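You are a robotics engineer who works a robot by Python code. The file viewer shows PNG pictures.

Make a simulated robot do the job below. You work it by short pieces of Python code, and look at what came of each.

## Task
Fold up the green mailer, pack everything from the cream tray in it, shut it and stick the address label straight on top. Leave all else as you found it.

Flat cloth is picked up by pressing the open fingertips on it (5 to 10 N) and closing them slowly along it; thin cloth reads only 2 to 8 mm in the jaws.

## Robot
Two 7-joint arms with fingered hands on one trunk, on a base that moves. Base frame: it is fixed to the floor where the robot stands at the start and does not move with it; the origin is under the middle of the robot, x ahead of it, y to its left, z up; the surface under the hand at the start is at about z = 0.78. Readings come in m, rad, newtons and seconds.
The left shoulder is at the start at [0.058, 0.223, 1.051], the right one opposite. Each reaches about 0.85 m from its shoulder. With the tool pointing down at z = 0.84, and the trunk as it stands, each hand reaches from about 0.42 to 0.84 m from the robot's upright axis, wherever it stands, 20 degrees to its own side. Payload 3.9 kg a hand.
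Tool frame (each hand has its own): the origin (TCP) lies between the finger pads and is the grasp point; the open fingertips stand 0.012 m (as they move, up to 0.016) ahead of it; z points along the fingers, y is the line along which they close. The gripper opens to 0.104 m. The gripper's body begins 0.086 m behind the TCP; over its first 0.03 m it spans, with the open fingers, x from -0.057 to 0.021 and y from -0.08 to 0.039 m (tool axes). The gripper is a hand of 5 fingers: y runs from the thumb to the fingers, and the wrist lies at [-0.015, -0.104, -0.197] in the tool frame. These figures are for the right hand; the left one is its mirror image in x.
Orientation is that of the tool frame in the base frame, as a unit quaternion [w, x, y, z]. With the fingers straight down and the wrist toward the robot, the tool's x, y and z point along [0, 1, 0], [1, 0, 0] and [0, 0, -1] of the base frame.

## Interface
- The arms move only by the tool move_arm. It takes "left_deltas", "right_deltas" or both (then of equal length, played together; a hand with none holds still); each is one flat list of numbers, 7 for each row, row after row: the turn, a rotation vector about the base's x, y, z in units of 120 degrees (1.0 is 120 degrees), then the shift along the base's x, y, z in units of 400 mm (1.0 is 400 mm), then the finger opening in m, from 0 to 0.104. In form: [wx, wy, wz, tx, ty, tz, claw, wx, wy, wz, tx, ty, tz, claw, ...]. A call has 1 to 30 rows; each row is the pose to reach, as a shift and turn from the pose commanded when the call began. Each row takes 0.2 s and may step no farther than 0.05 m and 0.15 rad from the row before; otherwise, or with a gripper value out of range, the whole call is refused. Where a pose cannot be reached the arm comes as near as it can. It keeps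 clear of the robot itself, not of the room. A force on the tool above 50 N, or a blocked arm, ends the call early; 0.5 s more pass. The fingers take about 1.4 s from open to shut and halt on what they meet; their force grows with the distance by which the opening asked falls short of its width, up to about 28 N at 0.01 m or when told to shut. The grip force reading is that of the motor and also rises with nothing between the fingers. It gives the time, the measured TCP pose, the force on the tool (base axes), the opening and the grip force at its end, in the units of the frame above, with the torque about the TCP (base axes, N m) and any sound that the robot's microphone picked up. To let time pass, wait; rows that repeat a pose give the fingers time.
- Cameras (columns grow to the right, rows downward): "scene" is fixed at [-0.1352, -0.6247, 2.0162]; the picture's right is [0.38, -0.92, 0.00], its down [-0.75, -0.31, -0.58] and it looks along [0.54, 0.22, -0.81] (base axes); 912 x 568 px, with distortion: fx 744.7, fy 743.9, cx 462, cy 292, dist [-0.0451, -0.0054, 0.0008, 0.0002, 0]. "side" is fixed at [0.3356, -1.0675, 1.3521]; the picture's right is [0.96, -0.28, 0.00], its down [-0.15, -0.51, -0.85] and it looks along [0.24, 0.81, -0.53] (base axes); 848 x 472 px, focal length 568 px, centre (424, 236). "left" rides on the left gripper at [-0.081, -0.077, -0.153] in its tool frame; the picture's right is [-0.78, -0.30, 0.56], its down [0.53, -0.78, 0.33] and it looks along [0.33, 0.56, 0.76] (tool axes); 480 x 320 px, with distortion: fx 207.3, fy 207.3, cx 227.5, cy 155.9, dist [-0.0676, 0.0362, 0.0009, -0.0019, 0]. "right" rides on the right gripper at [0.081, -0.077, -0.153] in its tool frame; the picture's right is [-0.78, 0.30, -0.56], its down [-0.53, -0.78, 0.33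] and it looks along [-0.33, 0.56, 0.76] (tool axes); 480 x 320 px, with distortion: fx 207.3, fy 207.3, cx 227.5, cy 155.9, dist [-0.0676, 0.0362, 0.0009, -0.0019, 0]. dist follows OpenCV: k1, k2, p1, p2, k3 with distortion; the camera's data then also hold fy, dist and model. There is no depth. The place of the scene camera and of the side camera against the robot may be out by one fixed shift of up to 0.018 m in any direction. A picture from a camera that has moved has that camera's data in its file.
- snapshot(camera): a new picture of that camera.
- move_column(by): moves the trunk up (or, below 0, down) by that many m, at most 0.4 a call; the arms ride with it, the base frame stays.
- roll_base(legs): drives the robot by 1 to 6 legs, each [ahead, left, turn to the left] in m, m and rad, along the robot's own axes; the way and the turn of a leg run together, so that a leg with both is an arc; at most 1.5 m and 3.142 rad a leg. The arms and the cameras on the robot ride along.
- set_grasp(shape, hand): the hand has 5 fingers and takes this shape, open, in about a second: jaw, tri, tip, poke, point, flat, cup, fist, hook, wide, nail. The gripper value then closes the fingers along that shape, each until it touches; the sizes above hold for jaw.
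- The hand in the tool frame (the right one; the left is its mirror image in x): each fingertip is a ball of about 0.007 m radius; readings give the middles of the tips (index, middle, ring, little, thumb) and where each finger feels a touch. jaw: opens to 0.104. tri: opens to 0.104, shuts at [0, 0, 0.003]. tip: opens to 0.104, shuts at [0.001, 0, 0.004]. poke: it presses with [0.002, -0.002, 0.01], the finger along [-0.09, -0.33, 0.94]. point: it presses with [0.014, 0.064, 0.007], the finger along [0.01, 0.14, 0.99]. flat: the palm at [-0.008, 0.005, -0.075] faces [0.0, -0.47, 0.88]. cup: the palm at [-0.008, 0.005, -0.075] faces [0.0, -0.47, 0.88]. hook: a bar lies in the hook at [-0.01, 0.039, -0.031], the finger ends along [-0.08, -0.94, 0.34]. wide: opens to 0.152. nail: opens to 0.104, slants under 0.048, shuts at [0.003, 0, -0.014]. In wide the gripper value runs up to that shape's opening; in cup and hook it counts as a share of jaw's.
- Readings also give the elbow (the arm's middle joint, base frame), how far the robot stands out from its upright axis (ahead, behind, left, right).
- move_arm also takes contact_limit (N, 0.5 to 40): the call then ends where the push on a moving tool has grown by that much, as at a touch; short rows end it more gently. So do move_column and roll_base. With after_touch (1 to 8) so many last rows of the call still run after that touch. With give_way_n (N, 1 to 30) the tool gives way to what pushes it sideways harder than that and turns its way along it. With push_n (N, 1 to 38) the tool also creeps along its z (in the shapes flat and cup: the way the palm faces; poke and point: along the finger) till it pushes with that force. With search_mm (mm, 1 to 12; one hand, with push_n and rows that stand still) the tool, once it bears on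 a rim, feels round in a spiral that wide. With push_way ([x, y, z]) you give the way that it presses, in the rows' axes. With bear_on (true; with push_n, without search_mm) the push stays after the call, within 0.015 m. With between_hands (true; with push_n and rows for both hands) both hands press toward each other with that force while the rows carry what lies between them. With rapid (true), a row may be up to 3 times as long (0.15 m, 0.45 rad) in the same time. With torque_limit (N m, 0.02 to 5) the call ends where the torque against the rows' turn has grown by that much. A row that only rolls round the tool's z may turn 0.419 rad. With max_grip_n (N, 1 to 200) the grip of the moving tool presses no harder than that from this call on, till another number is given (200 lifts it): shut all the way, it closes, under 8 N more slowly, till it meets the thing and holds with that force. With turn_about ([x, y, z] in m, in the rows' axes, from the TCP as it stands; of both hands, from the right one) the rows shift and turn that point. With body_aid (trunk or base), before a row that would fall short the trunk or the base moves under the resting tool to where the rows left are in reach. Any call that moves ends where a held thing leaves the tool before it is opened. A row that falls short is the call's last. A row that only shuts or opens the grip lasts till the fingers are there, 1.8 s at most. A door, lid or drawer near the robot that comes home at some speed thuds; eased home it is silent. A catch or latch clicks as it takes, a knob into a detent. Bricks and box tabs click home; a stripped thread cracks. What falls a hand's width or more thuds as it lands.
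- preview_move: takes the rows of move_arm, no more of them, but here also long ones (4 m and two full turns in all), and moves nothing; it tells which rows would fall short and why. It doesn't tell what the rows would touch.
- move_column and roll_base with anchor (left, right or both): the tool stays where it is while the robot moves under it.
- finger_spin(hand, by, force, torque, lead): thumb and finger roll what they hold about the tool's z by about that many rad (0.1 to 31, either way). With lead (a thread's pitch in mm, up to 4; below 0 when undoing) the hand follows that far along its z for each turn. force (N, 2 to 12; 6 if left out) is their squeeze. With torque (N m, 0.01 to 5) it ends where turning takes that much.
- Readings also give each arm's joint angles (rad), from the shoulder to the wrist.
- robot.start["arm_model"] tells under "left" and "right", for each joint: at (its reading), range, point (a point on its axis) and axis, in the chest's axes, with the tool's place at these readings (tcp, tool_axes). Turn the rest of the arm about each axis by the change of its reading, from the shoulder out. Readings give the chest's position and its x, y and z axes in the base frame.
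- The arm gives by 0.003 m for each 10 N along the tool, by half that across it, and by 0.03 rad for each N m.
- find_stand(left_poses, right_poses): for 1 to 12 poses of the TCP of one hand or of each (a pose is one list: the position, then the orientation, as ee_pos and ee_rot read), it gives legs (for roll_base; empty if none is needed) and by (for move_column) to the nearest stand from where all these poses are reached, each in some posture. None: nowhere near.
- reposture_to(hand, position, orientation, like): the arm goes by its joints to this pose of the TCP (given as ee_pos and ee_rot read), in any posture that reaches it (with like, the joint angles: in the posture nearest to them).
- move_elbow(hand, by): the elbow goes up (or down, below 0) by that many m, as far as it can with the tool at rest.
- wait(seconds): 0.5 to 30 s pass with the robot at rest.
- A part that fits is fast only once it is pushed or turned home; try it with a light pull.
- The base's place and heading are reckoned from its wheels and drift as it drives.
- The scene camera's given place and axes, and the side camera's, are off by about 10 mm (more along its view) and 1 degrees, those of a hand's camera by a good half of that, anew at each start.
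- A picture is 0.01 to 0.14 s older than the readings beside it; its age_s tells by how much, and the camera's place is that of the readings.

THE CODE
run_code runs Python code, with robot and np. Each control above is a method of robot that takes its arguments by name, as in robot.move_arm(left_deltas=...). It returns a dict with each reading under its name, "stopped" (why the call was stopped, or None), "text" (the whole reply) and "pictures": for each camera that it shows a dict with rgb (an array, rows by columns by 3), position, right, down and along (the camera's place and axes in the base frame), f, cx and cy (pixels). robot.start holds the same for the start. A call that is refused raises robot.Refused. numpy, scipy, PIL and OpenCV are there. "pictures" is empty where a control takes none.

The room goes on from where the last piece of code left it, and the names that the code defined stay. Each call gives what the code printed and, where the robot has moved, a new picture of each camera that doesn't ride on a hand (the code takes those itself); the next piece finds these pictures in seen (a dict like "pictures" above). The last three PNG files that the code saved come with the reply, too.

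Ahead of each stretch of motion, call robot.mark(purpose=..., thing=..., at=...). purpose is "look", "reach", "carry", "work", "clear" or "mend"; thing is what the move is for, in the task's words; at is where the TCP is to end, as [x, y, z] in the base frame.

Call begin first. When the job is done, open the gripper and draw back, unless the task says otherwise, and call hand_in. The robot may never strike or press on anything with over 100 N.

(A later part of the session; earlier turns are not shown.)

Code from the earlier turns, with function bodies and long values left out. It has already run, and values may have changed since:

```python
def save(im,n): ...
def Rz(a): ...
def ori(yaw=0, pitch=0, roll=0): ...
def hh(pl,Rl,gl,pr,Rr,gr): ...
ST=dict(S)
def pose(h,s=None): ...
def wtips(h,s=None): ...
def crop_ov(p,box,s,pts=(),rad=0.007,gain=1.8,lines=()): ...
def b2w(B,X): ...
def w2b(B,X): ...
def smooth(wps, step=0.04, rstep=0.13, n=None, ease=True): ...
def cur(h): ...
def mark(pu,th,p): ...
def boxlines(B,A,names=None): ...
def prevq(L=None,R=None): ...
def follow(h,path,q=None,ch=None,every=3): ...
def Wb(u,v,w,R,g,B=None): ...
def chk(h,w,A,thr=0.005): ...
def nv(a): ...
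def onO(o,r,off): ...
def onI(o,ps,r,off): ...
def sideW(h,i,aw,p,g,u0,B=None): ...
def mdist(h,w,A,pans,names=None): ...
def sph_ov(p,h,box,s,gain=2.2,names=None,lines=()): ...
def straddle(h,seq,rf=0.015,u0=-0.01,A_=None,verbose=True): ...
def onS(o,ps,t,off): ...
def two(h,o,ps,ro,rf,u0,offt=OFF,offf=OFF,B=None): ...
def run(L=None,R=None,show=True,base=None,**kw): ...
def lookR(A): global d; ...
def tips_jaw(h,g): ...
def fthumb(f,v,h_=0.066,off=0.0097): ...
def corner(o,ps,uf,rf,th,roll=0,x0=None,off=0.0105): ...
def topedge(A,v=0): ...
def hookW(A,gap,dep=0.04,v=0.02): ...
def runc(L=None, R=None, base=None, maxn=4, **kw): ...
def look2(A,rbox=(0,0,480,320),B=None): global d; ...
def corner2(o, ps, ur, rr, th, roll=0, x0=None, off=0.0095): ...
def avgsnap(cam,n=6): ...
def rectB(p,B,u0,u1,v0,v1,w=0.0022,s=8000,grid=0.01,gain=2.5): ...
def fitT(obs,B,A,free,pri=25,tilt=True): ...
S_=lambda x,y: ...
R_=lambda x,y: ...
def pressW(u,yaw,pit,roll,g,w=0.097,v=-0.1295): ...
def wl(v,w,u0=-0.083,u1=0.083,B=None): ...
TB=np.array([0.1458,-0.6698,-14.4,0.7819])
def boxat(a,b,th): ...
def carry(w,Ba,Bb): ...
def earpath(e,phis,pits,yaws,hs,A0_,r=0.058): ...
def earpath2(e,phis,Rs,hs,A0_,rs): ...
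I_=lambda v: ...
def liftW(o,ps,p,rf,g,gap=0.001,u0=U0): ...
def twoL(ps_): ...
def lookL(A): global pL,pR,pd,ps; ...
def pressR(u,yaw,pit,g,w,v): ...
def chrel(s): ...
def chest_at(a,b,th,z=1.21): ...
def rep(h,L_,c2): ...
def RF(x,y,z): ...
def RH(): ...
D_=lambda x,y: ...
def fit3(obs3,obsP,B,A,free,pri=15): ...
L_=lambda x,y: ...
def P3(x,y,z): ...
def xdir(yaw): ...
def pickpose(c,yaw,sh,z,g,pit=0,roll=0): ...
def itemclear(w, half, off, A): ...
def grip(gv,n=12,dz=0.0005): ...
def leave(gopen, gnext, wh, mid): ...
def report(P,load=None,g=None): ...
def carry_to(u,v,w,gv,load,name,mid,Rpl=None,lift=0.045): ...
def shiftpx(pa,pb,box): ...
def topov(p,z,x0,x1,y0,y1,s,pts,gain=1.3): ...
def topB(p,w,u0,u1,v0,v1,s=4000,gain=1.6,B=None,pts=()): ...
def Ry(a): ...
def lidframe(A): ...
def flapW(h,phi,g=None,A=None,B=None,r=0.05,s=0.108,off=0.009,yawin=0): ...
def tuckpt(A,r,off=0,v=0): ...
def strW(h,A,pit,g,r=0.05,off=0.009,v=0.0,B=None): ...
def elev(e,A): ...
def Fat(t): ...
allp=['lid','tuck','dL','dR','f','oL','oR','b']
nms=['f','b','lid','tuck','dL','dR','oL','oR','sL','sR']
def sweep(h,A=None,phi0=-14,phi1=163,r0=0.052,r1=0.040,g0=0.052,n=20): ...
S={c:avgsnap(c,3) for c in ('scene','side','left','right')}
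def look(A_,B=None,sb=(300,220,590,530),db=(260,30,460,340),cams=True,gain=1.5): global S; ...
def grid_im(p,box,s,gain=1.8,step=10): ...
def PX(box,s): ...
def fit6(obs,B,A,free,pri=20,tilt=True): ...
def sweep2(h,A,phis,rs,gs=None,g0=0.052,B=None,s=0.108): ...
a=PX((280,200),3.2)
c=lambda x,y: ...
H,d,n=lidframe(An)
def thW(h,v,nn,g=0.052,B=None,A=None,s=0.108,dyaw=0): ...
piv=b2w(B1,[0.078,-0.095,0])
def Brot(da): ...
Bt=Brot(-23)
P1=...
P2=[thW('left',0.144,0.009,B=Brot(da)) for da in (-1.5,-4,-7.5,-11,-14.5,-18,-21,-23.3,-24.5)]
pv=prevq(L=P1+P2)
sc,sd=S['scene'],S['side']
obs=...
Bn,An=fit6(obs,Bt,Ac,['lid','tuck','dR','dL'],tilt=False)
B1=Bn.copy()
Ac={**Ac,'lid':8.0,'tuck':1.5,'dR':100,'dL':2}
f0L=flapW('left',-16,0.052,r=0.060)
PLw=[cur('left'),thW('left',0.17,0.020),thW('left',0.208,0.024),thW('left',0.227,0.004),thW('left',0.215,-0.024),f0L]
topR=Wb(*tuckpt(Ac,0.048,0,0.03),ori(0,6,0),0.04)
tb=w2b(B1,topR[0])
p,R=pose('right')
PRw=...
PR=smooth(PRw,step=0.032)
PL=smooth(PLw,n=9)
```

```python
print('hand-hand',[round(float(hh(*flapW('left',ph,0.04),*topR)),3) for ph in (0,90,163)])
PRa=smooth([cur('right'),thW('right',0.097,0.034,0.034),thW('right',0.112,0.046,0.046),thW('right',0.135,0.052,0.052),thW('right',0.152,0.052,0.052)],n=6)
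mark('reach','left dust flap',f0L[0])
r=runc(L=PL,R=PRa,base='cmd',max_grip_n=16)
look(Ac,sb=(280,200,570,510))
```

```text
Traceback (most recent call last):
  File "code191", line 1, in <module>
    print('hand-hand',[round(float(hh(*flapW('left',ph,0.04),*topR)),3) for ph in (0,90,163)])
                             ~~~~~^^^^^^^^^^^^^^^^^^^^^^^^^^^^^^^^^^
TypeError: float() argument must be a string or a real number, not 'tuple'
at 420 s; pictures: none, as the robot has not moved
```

```python
print('hand-hand',[hh(*flapW('left',ph,0.04),*topR) for ph in (0,90,163)])
PRa=smooth([cur('right'),thW('right',0.097,0.034,0.034),thW('right',0.112,0.046,0.046),thW('right',0.135,0.052,0.052),thW('right',0.152,0.052,0.052)],n=6)
mark('reach','left dust flap',f0L[0])
r=runc(L=PL,R=PRa,base='cmd',max_grip_n=16)
look(Ac,sb=(280,200,570,510))
```

```text
hand-hand [(159, 'ixT', 'ixT'), (125, 'ixT', 'ixT'), (94, 'ixT', 'ixT')]
t 422.5 stopped: None
  left [0.6119, -0.1035, 0.9772] F [0.5, -0.5, -0.6] M [0.01, 0.02, 0.02] g 0.0517 0.1 el [0.2811, 0.2152, 0.9441]
  right [0.4444, -0.4044, 0.9733] F [0.0, 0.0, -0.4] M [0.0, -0.02, 0.0] g 0.0519 0.0 el [-0.0103, -0.5756, 0.93]
  | left joints allow a turn about the tool's z of: [0.873, -1.745]
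  | right joints allow a turn about the tool's z of: [2.618, -1.571]
at 423 s; pictures: scene, side, a.png, c.png
```

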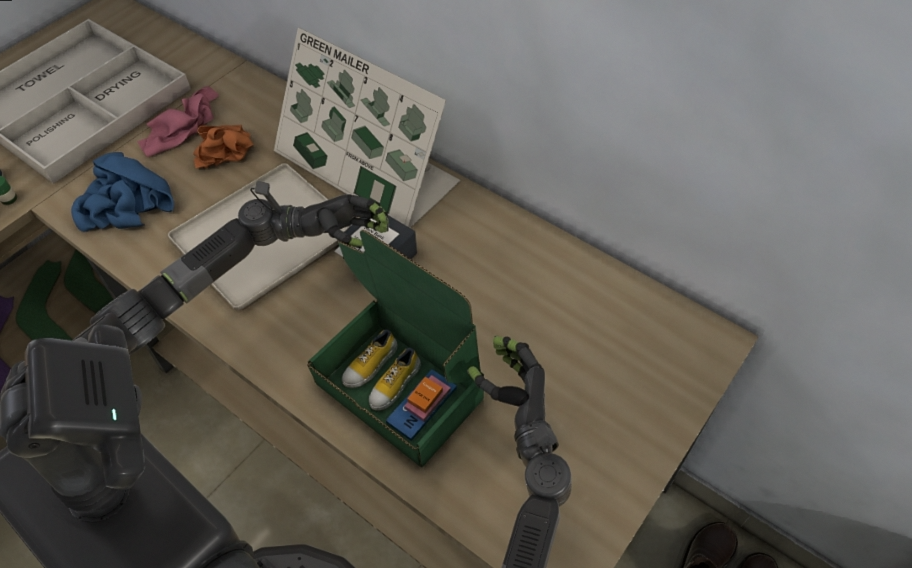

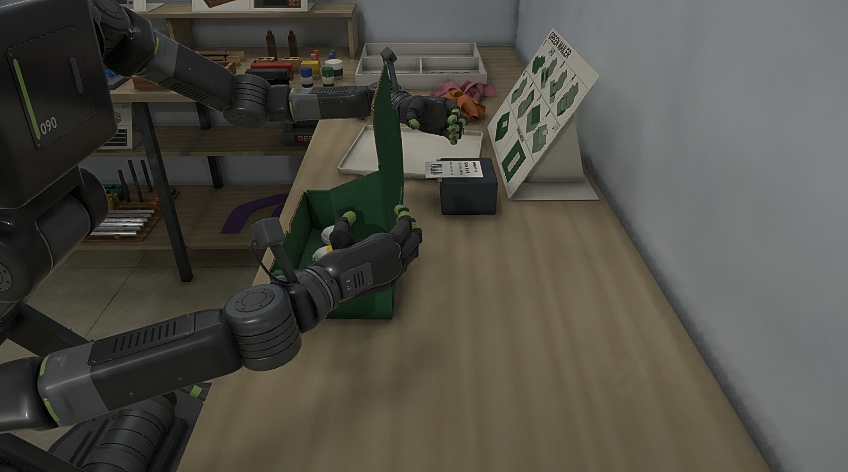

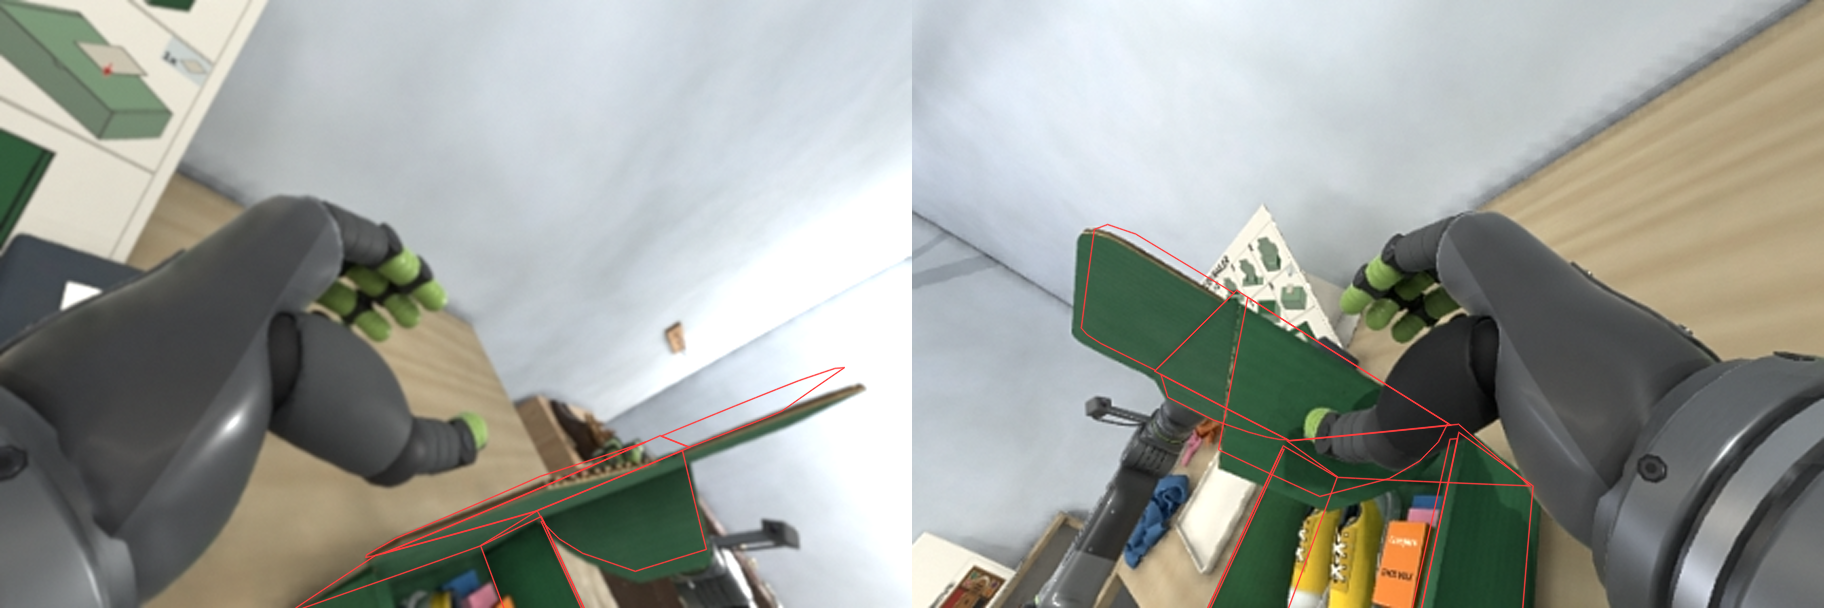

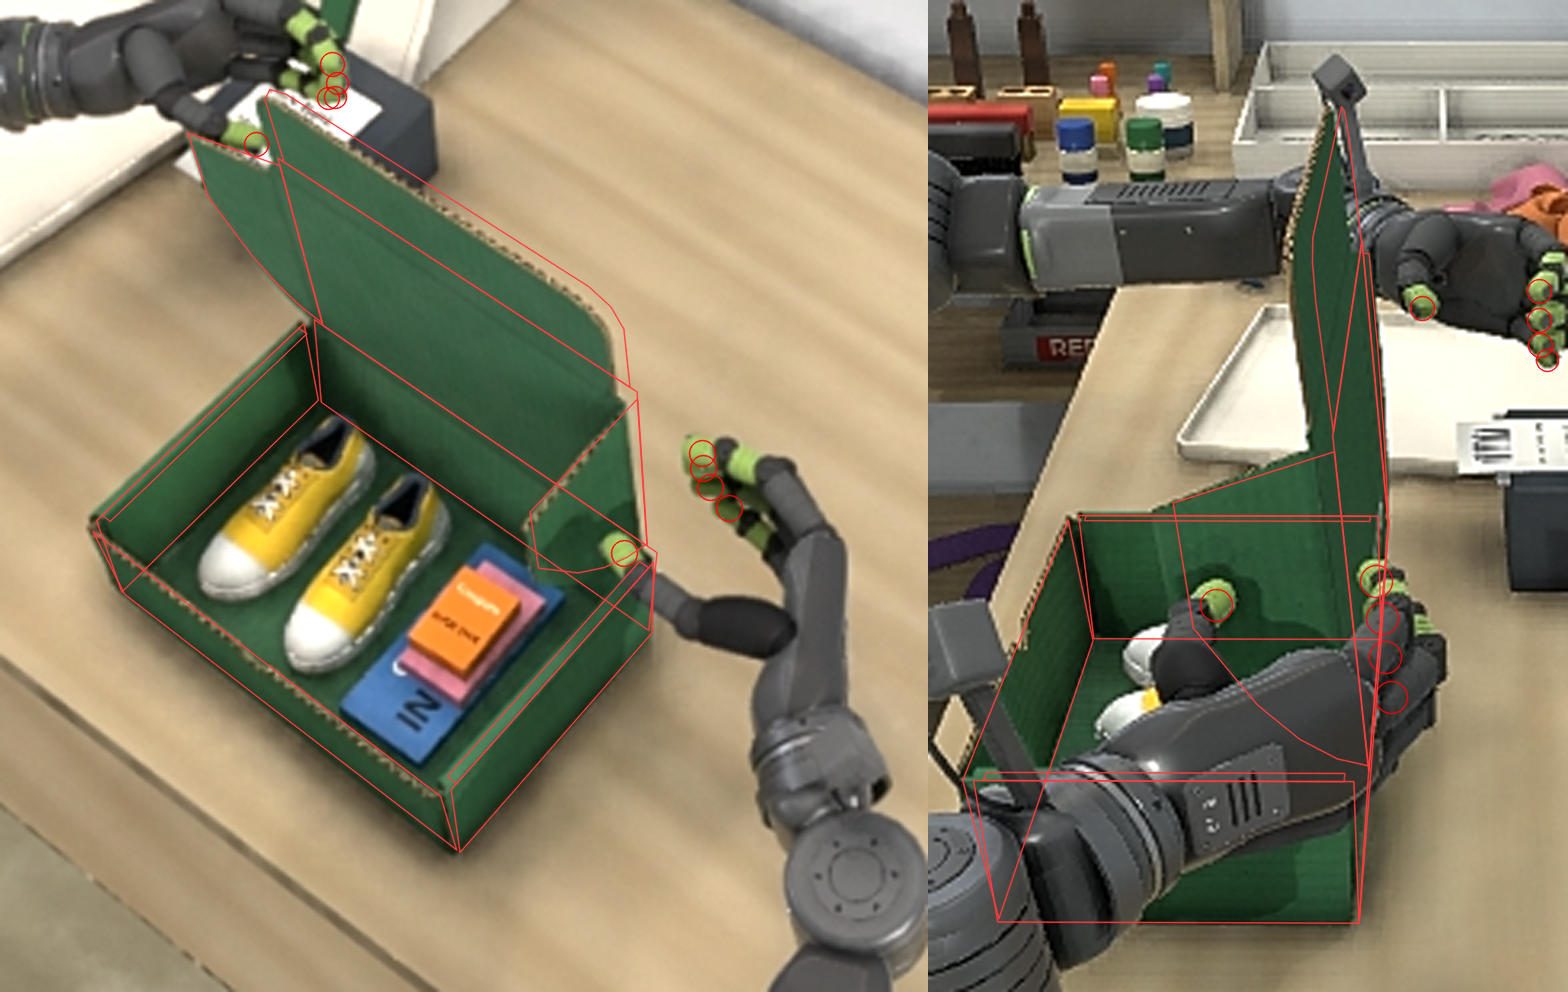

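```python
sc,sd=S['scene'],S['side']
obs=[(sc,(-.170,.1305),a(94,530)),(sc,(-.170,-.1305),a(442,799)),(sc,(-.088,-.133,0),a(457,854)),(sc,(-.088,.133,0),a(118,592)),(sc,(.088,-.133,0),a(650,634)),
 (sc,(.088,.132,.086),a(302,323)),(sc,(.341,-.1234),a(623,399)),(sc,(.308,-.198),a(526,527)),(sc,(.308,.198),a(188,134)),(sc,(.334,.1236),a(272,168)),
 (sd,(.088,-.133,0),c(1354,923)),(sd,(.341,-.1234),c(1311,450)),(sd,(.308,-.198),c(1153,510)),(sd,(.416,.105),c(1330,107))]
Bn,An=fit6(obs,B1,Ac,['lid','tuck','dR','dL'],tilt=False)
B1=Bn.copy(); Ac=dict(An)
topR=Wb(*tuckpt(Ac,0.048,0,0.03),ori(0,9,0),0.04); tb=w2b(B1,topR[0]); print(tb)
PR=smooth([cur('right'),Wb(0.064,-0.172,0.25,ori(0,3,68),0.052),Wb(0.066,-0.145,0.312,ori(0,6,38),0.052),Wb(tb[0],-0.05,0.316,ori(0,9,10),0.048),topR],step=0.034)
print(len(PR),[round(float(mdist('right',w_,Ac,allp)),3) for w_ in PR]); pv=prevq(R=PR); print(pv)
if 'every row' in pv:
    mark('reach','mailer lid',topR[0]); r=run(R=PR,base='cmd')
    if not r['stopped']: r=run(R=[(topR[0],topR[1],0.0)],base='cmd',max_grip_n=24)
    print(ST['right_fingertips'])
    look(Ac,sb=(280,200,570,510))
```

```text
B [  0.4206  -0.2353 -16.3169   0.7819] T [0.158 0.489] -1.9 tilt [-0. -0.] dz 0.0 {'lid': 10.1, 'tuck': -1.0, 'dR': 97.3, 'dL': -1.6} res [1.2 2.  1.  0.4 0.7 0.9 1.4 0.3 0.5 1.5 1.2 4.2 1.  0.2]
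[0.07262933 0.03       0.29917795]
14 [0.033, 0.038, 0.041, 0.043, 0.043, 0.037, 0.031, 0.024, 0.022, 0.023, 0.022, 0.021, 0.02, 0.019]
every row is in reach
t 425.8 stopped: None
  left [0.6126, -0.1021, 0.9767] F [0.3, 0.4, -0.5] M [0.01, -0.01, 0.02] g 0.0517 0.0 el [0.2811, 0.2152, 0.9441]
  right [0.4974, -0.2245, 1.0827] F [0.4, -0.2, 0.3] M [0.0, 0.0, 0.02] g 0.0398 0.1 el [0.205, -0.461, 1.2174]
  | right joints allow a turn about the tool's z of: [1.396, -2.269]
t 427.9 stopped: None
  left [0.6126, -0.1022, 0.977] F [0.4, -0.8, 0.4] M [-0.03, -0.04, 0.02] g 0.0517 0.1 el [0.2803, 0.2146, 0.9472]
  right [0.4978, -0.2248, 1.0815] F [0.1, -1.3, -0.8] M [-0.08, 0.05, 0.16] g 0.0 23.8 el [0.2049, -0.4632, 1.2188]
  | right_touch: [[0.0074, -0.0008, 0.0036], [-0.0099, -0.0019, 0.0041], [-0.0282, -0.0019, 0.001], [-0.0435, -0.0019, -0.0117], [-0.0002, -0.0033, 0.0029]]
  | right joints allow a turn about the tool's z of: [1.396, -2.269]
[[0.0072, 0.003, 0.004], [-0.0104, 0.0039, 0.0037], [-0.029, 0.0031, 0.0012], [-0.0421, 0.0032, -0.012], [0.0, -0.009, 0.0031]]
at 428 s; pictures: scene, side, a.png, c.png
```

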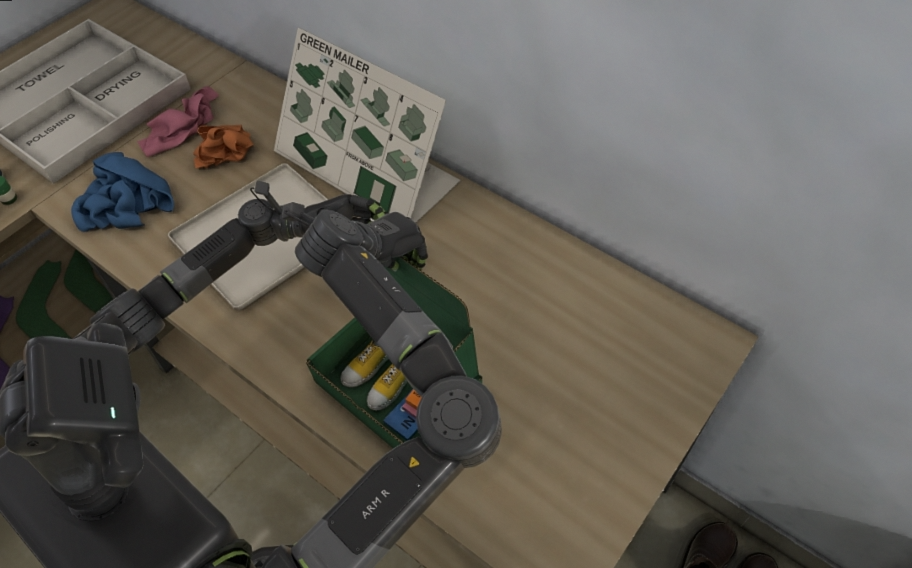

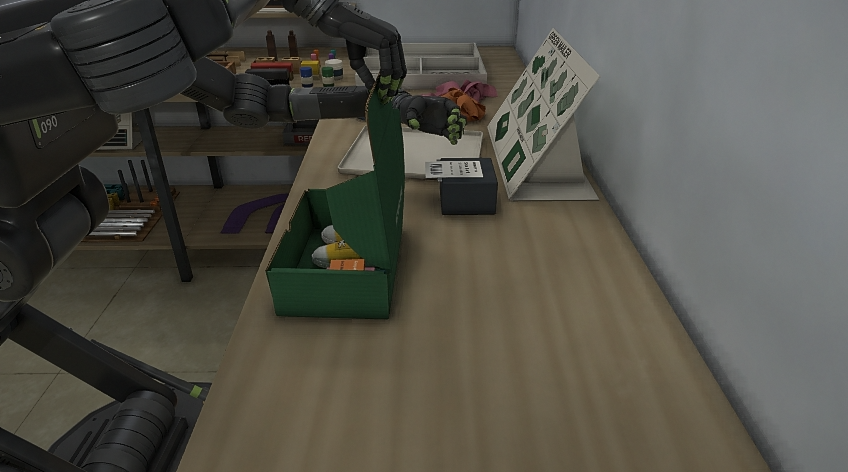

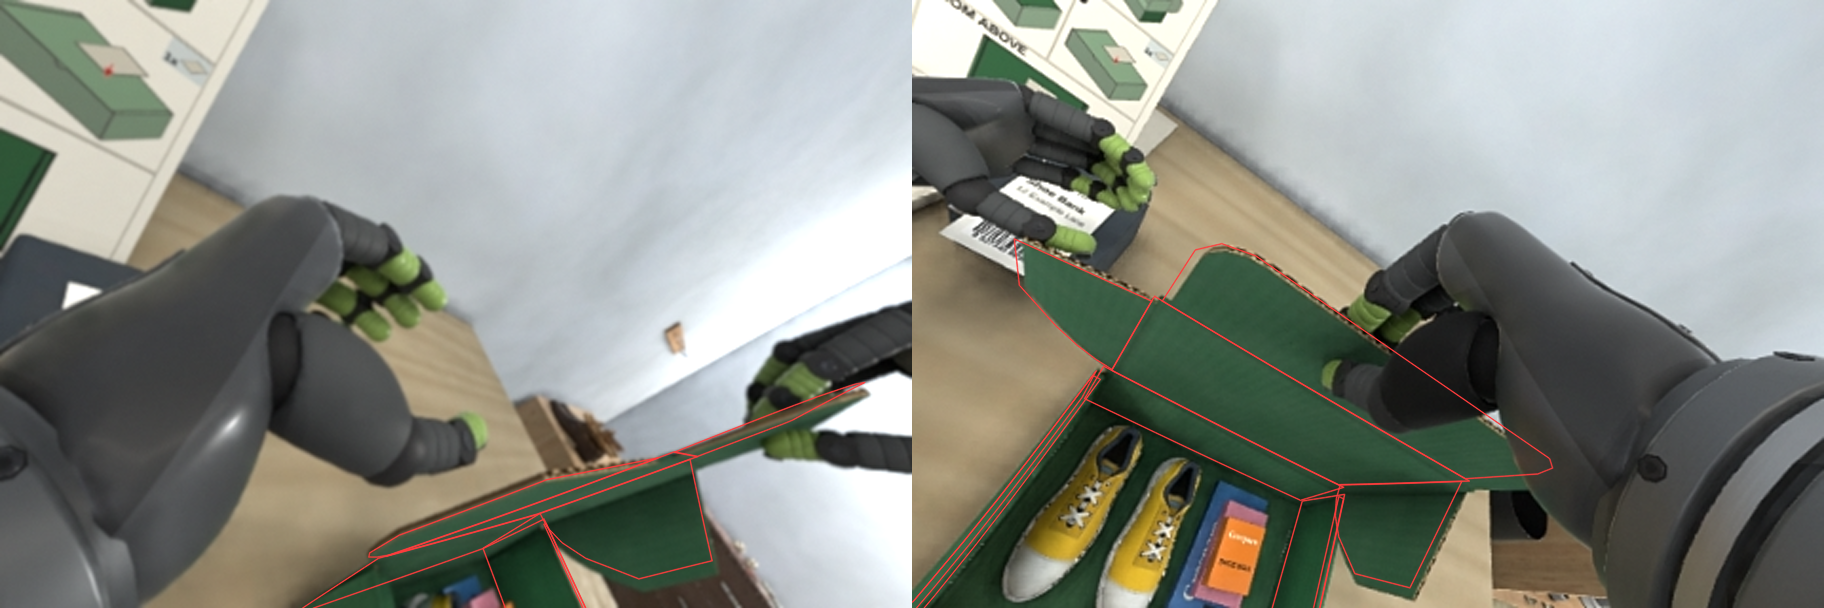

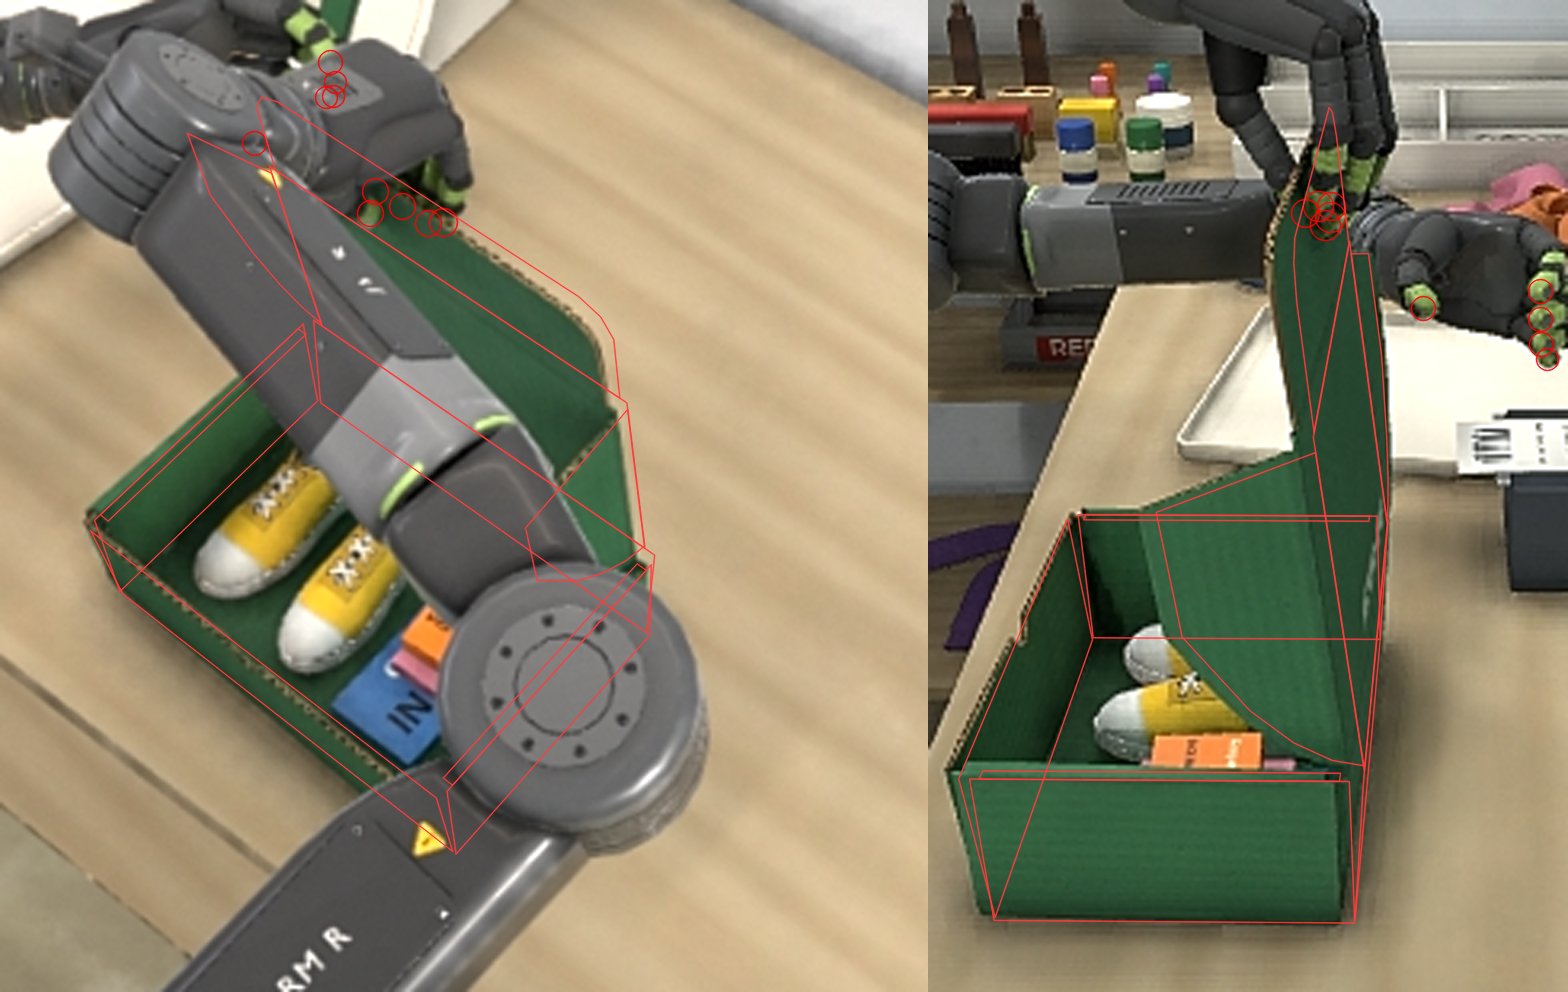

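```python
piv=b2w(B1,[0.07,0.10,0]); B1=Brot(-1.0); print(B1)
Ac={**Ac,'lid':10.4,'dL':0}
phis=np.linspace(-16,92,11)[1:]; SW1=sweep2('left',Ac,phis,np.interp(phis,[0,92],[0.060,0.052]))
mark('work','left dust flap',flapW('left',165,r=0.040)[0])
r=runc(L=SW1,base='cmd')
print(ST.get('left_touch'))
look({**Ac,'dL':92},sb=(280,200,570,510))
```

```text
[  0.41925651  -0.23364867 -17.31688823   0.7819    ]
t 430.7 stopped: None
  left [0.5158, -0.1233, 0.9702] F [1.3, 2.9, -0.3] M [0.04, 0.04, -0.03] g 0.0409 0.0 el [0.2213, 0.2574, 0.9246]
  right [0.4974, -0.2257, 1.0815] F [-1.1, -2.5, 0.9] M [0.0, 0.03, 0.12] g 0.0 23.7 el [0.2038, -0.4622, 1.2173]
  | left_touch: [-, -, -, -, [-0.0047, -0.0233, 0.0107]]
  | right_touch: [[0.0051, -0.0002, 0.0037], [-0.0105, -0.0011, 0.0038], [-0.0272, -0.003, -0.0002], [-0.0421, -0.0029, -0.0129], [-0.0011, -0.0044, 0.0025]]
  | left joints allow a turn about the tool's z of: [1.571, -2.618]
[None, None, None, None, [-0.0047, -0.0233, 0.0107]]
at 431 s; pictures: scene, side, a.png, c.png
```

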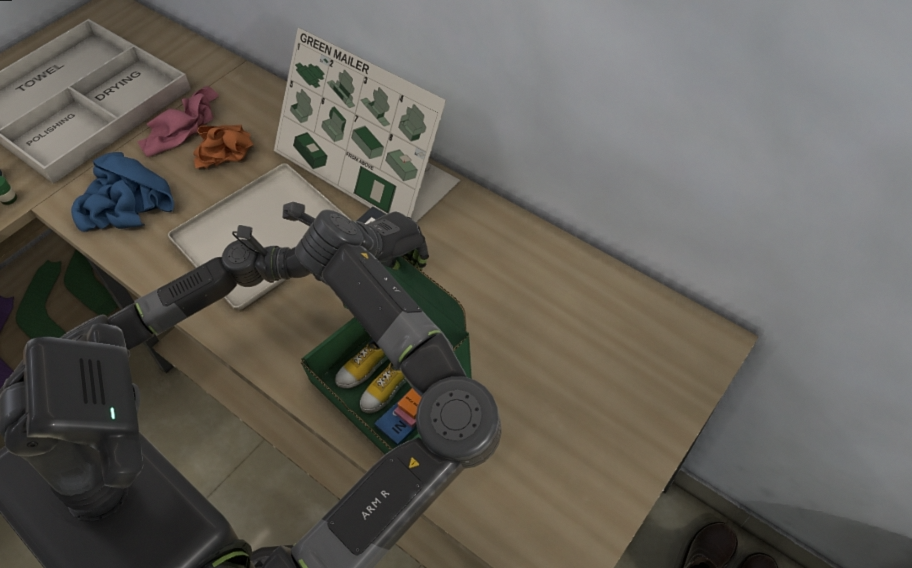

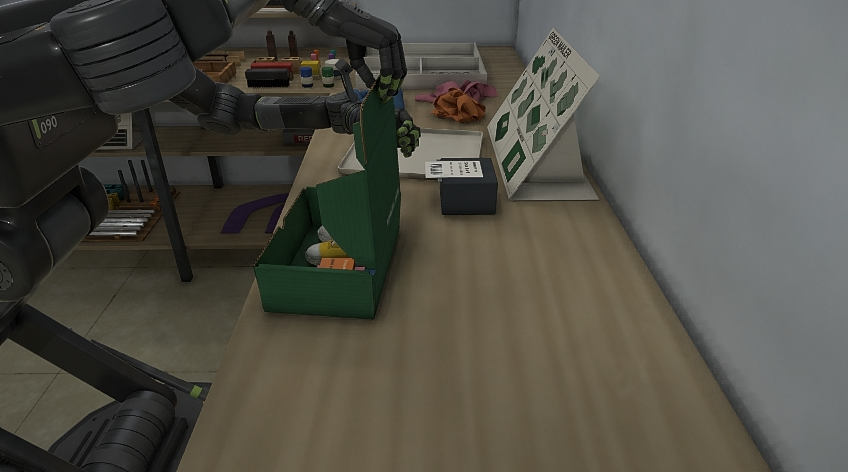

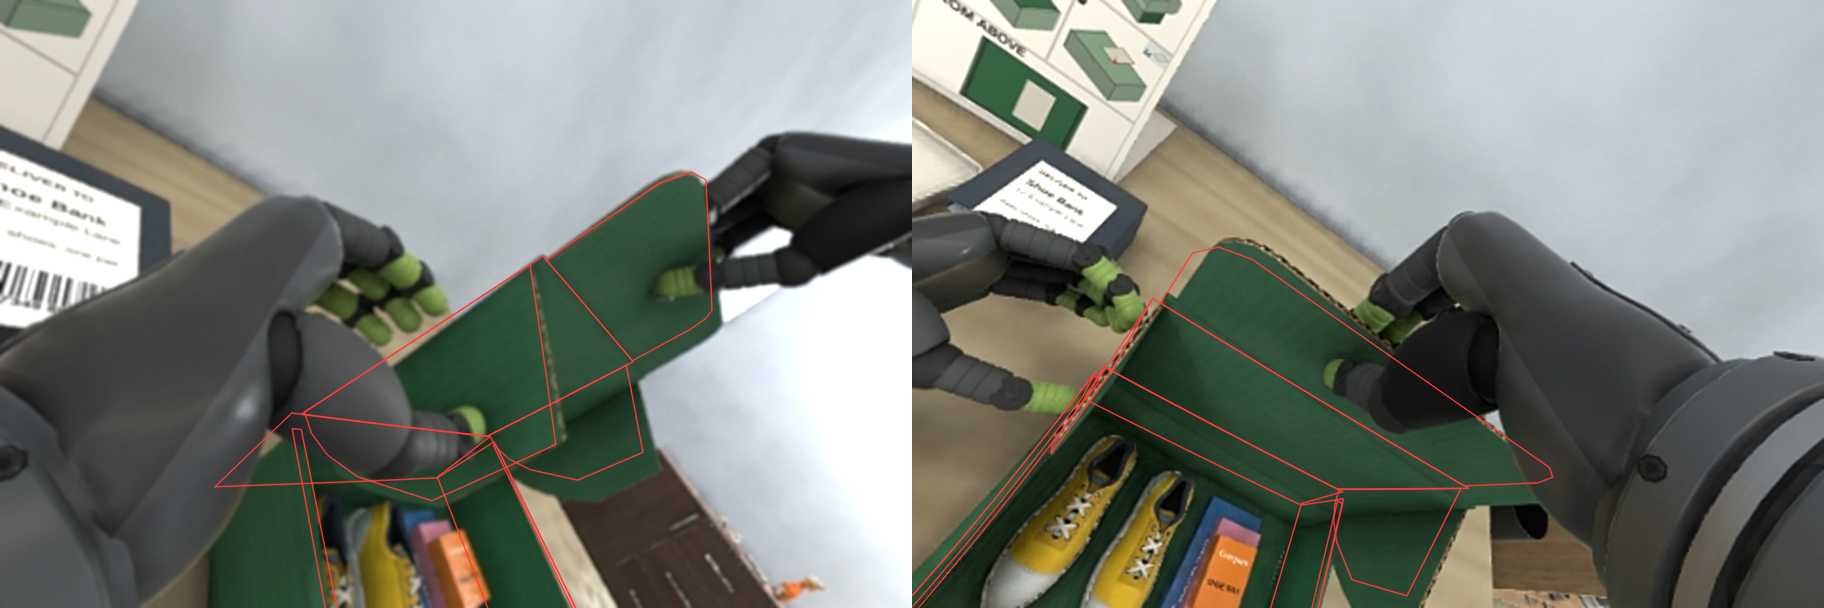

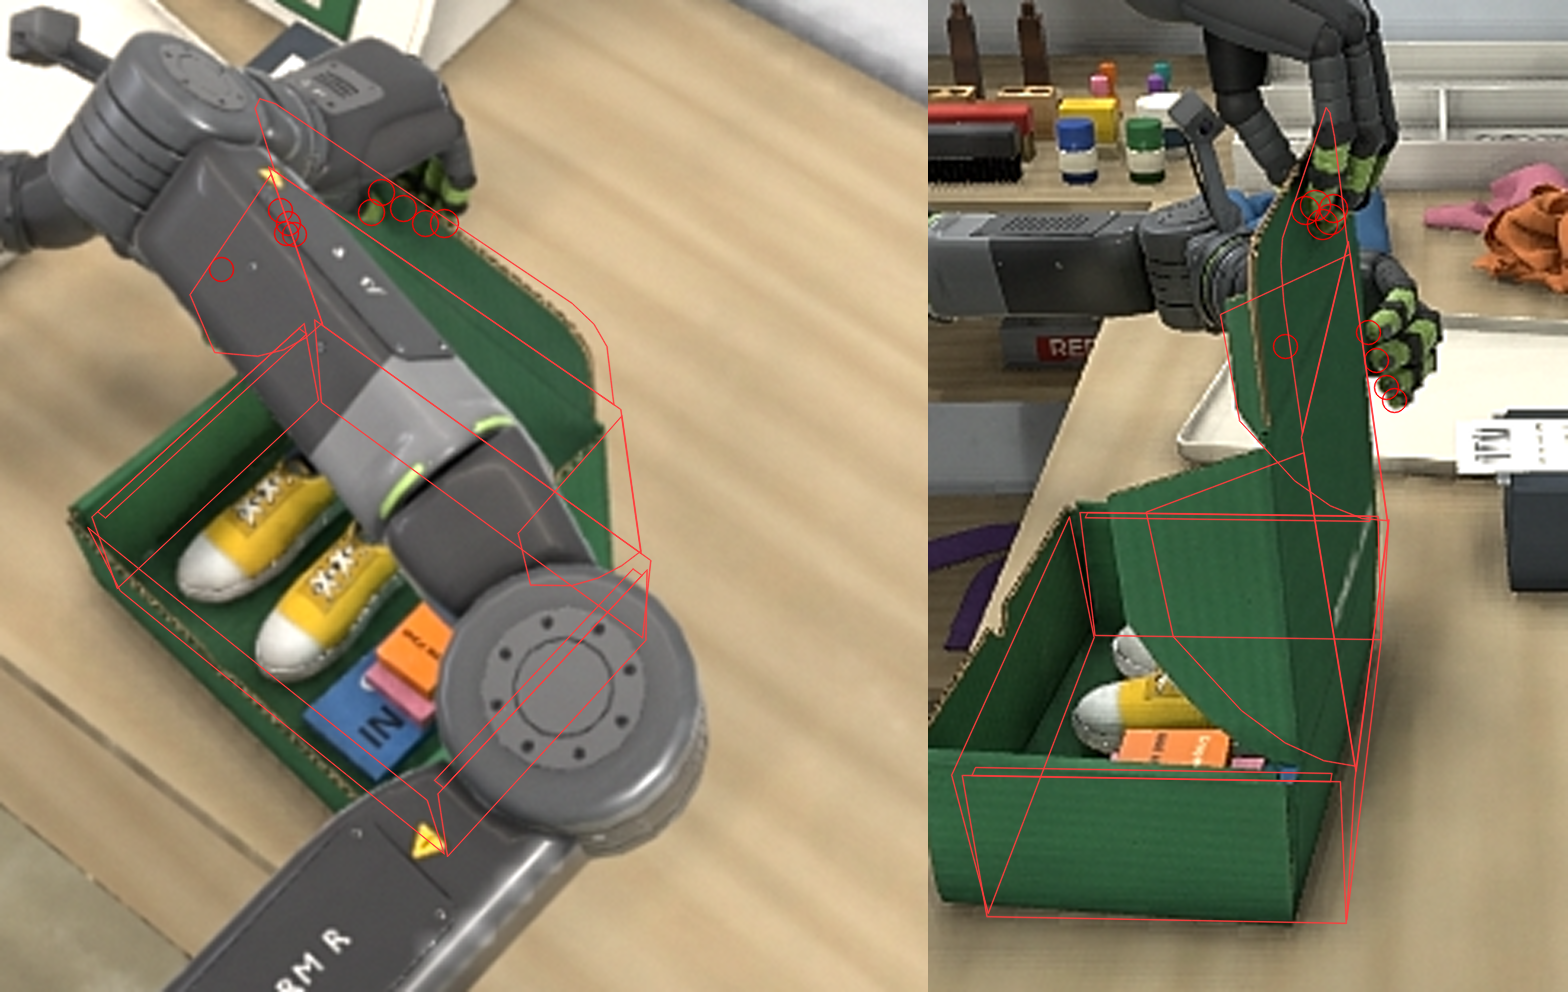

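```python
sc,sd,lf,rt=S['scene'],S['side'],S['left'],S['right']; l_=PX((0,0),1.9); r_=lambda x,y:PX((0,0),1.9)(x-912,y)
obs=[(sc,(-.170,.1305),a(72,519)),(sc,(-.088,.133,0),a(97,583)),(sc,(.341,-.1234),a(601,424)),
 (sd,(.088,-.133,0),c(1294,923)),(sd,(-.088,-.133,0),c(941,900)),(sd,(.088,-.132,.086),c(1290,768)),(sd,(-.170,.1305),c(1068,508)),(sd,(.341,-.1234),c(1270,447)),(sd,(.308,-.198),c(1109,495)),(sd,(.308,.198),c(1226,299)),
 (lf,(.308,.198),l_(562,440)),(lf,(.341,.1234),l_(541,256)),(lf,(.308,-.198),l_(660,466)),(rt,(.341,.1234),r_(1168,294))]
Bn,An=fit6(obs,B1,{**Ac,'dL':92},['lid','tuck','dR','dL'])
H,d,n=lidframe(An); T_=w2b(Bn,wtips('left')); print(np.round(np.c_[(T_-H)@d,T_[:,1],(T_-H)@n],4))
```

```text
B [  0.4071  -0.2255 -21.5758   0.7819] T [0.143 0.495] -7.2 tilt [-0.2  0.1] dz 0.0014 {'lid': 7.5, 'tuck': -1.0, 'dR': 96.2, 'dL': 91.2} res [1.  0.1 1.  1.3 0.2 2.7 0.9 4.8 0.3 1.  2.4 1.8 0.2 2. ]
[[ 0.1136  0.134  -0.0018]
 [ 0.0968  0.1346 -0.0049]
 [ 0.0799  0.1374 -0.0085]
 [ 0.0665  0.1499 -0.0107]
 [ 0.1067  0.1323  0.0451]]
at 431 s; pictures: none, as the robot has not moved
```

```python
B1=Bn.copy(); Ac=dict(An)
phis=[93,98,106,115,125,135,145,153,160,165]; rs=np.interp(phis,[93,165],[0.048,0.042])
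SW2=[]
for ph,r0_ in zip(phis,rs):
    g_=flapW('left',ph,None,Ac,r=r0_)[2]+np.interp(ph,[93,106,125,165],[0.008,0.008,0.0,-0.003])
    w_=flapW('left',ph,g_,Ac,r=r0_); SW2.append(w_)
print([round(w_[2],4) for w_ in SW2],[chk('left',w_,{**Ac,'dL':ph},0.002)[:2] for w_,ph in zip(SW2,phis)])
r=runc(L=SW2,base='cmd',max_grip_n=10)
print(ST.get('left_touch'),ST['left_fingertips'])
look({**Ac,'dL':165},sb=(280,200,570,510),db=(240,30,440,340))
```

```text
[np.float64(0.0504), np.float64(0.0504), np.float64(0.0496), np.float64(0.0439), np.float64(0.0363), np.float64(0.0311), np.float64(0.0249), np.float64(0.0194), np.float64(0.0143), np.float64(0.0106)] [[(1, 'dL', 'thT')], [(1, 'dL', 'thT')], [(1, 'dL', 'thT')], [(1, 'dL', 'thT')], [(1, 'dL', 'thT'), (1, 'lid', 'ixT')], [(0, 'lid', 'ixT'), (0, 'lid', 'miT')], [(-1, 'lid', 'ixT'), (-1, 'lid', 'miT')], [(-1, 'lid', 'ixT'), (-1, 'lid', 'miT')], [(-2, 'lid', 'ixT'), (-2, 'lid', 'miT')], [(-2, 'lid', 'ixT'), (-2, 'lid', 'miT')]]
t 433.5 stopped: stopped in row 10 (left hand): the held thing left the tool; the commanded pose is now the measured one
  left [0.514, -0.1697, 0.9729] F [-0.9, 0.7, -0.5] M [0.01, -0.01, 0.04] g 0.0291 5.4 el [0.2463, 0.2273, 0.9236]
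  right [0.4974, -0.2254, 1.0816] F [-0.3, -1.5, 0.5] M [0.0, 0.0, 0.02] g 0.0 23.7 el [0.2078, -0.4599, 1.2201]
  | left_touch: [[-0.0064, 0.0109, 0.0028], -, -, [0.0432, 0.0101, -0.012], [-0.0005, -0.0155, 0.0055]]
  | right_touch: [[0.0049, -0.0005, 0.0043], [-0.009, -0.0013, 0.0037], [-0.0274, -0.0027, -0.0007], [-0.043, -0.0035, -0.0128], [-0.0011, -0.0024, 0.0034]]
  | left joints allow a turn about the tool's z of: [1.571, -2.443]
  | stopped in row 10 (left hand): the held thing left the tool; the commanded pose is now the measured one
t 434.6 stopped: None
  left [0.5149, -0.1763, 0.9731] F [1.7, -0.3, 1.0] M [-0.02, -0.04, -0.01] g 0.0178 10.6 el [0.2529, 0.2281, 0.9282]
  right [0.4974, -0.2254, 1.0815] F [-2.2, -0.8, 0.7] M [0.04, 0.02, 0.1] g 0.0 24.5 el [0.2078, -0.4599, 1.2201]
  | left_touch: [[-0.0062, 0.0072, 0.0035], [0.0109, 0.0063, 0.0028], -, [0.0431, 0.0054, -0.0116], [-0.0001, -0.0059, 0.003]]
  | right_touch: [[0.0053, 0.0002, 0.0036], [-0.0092, -0.0007, 0.0034], [-0.0283, -0.0025, -0.0003], [-0.0437, -0.0039, -0.0132], [-0.0003, -0.0027, 0.0027]]
  | left joints allow a turn about the tool's z of: [1.571, -2.443]
[[-0.0062, 0.0072, 0.0035], [0.0109, 0.0063, 0.0028], None, [0.0431, 0.0054, -0.0116], [-0.0001, -0.0059, 0.003]] [[-0.0044, 0.0115, 0.0031], [0.0117, 0.012, 0.0028], [0.0278, 0.0151, 0.0001], [0.0429, 0.0118, -0.0122], [-0.0002, -0.012, 0.0016]]
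at 435 s; pictures: scene, side, a.png, c.png
```

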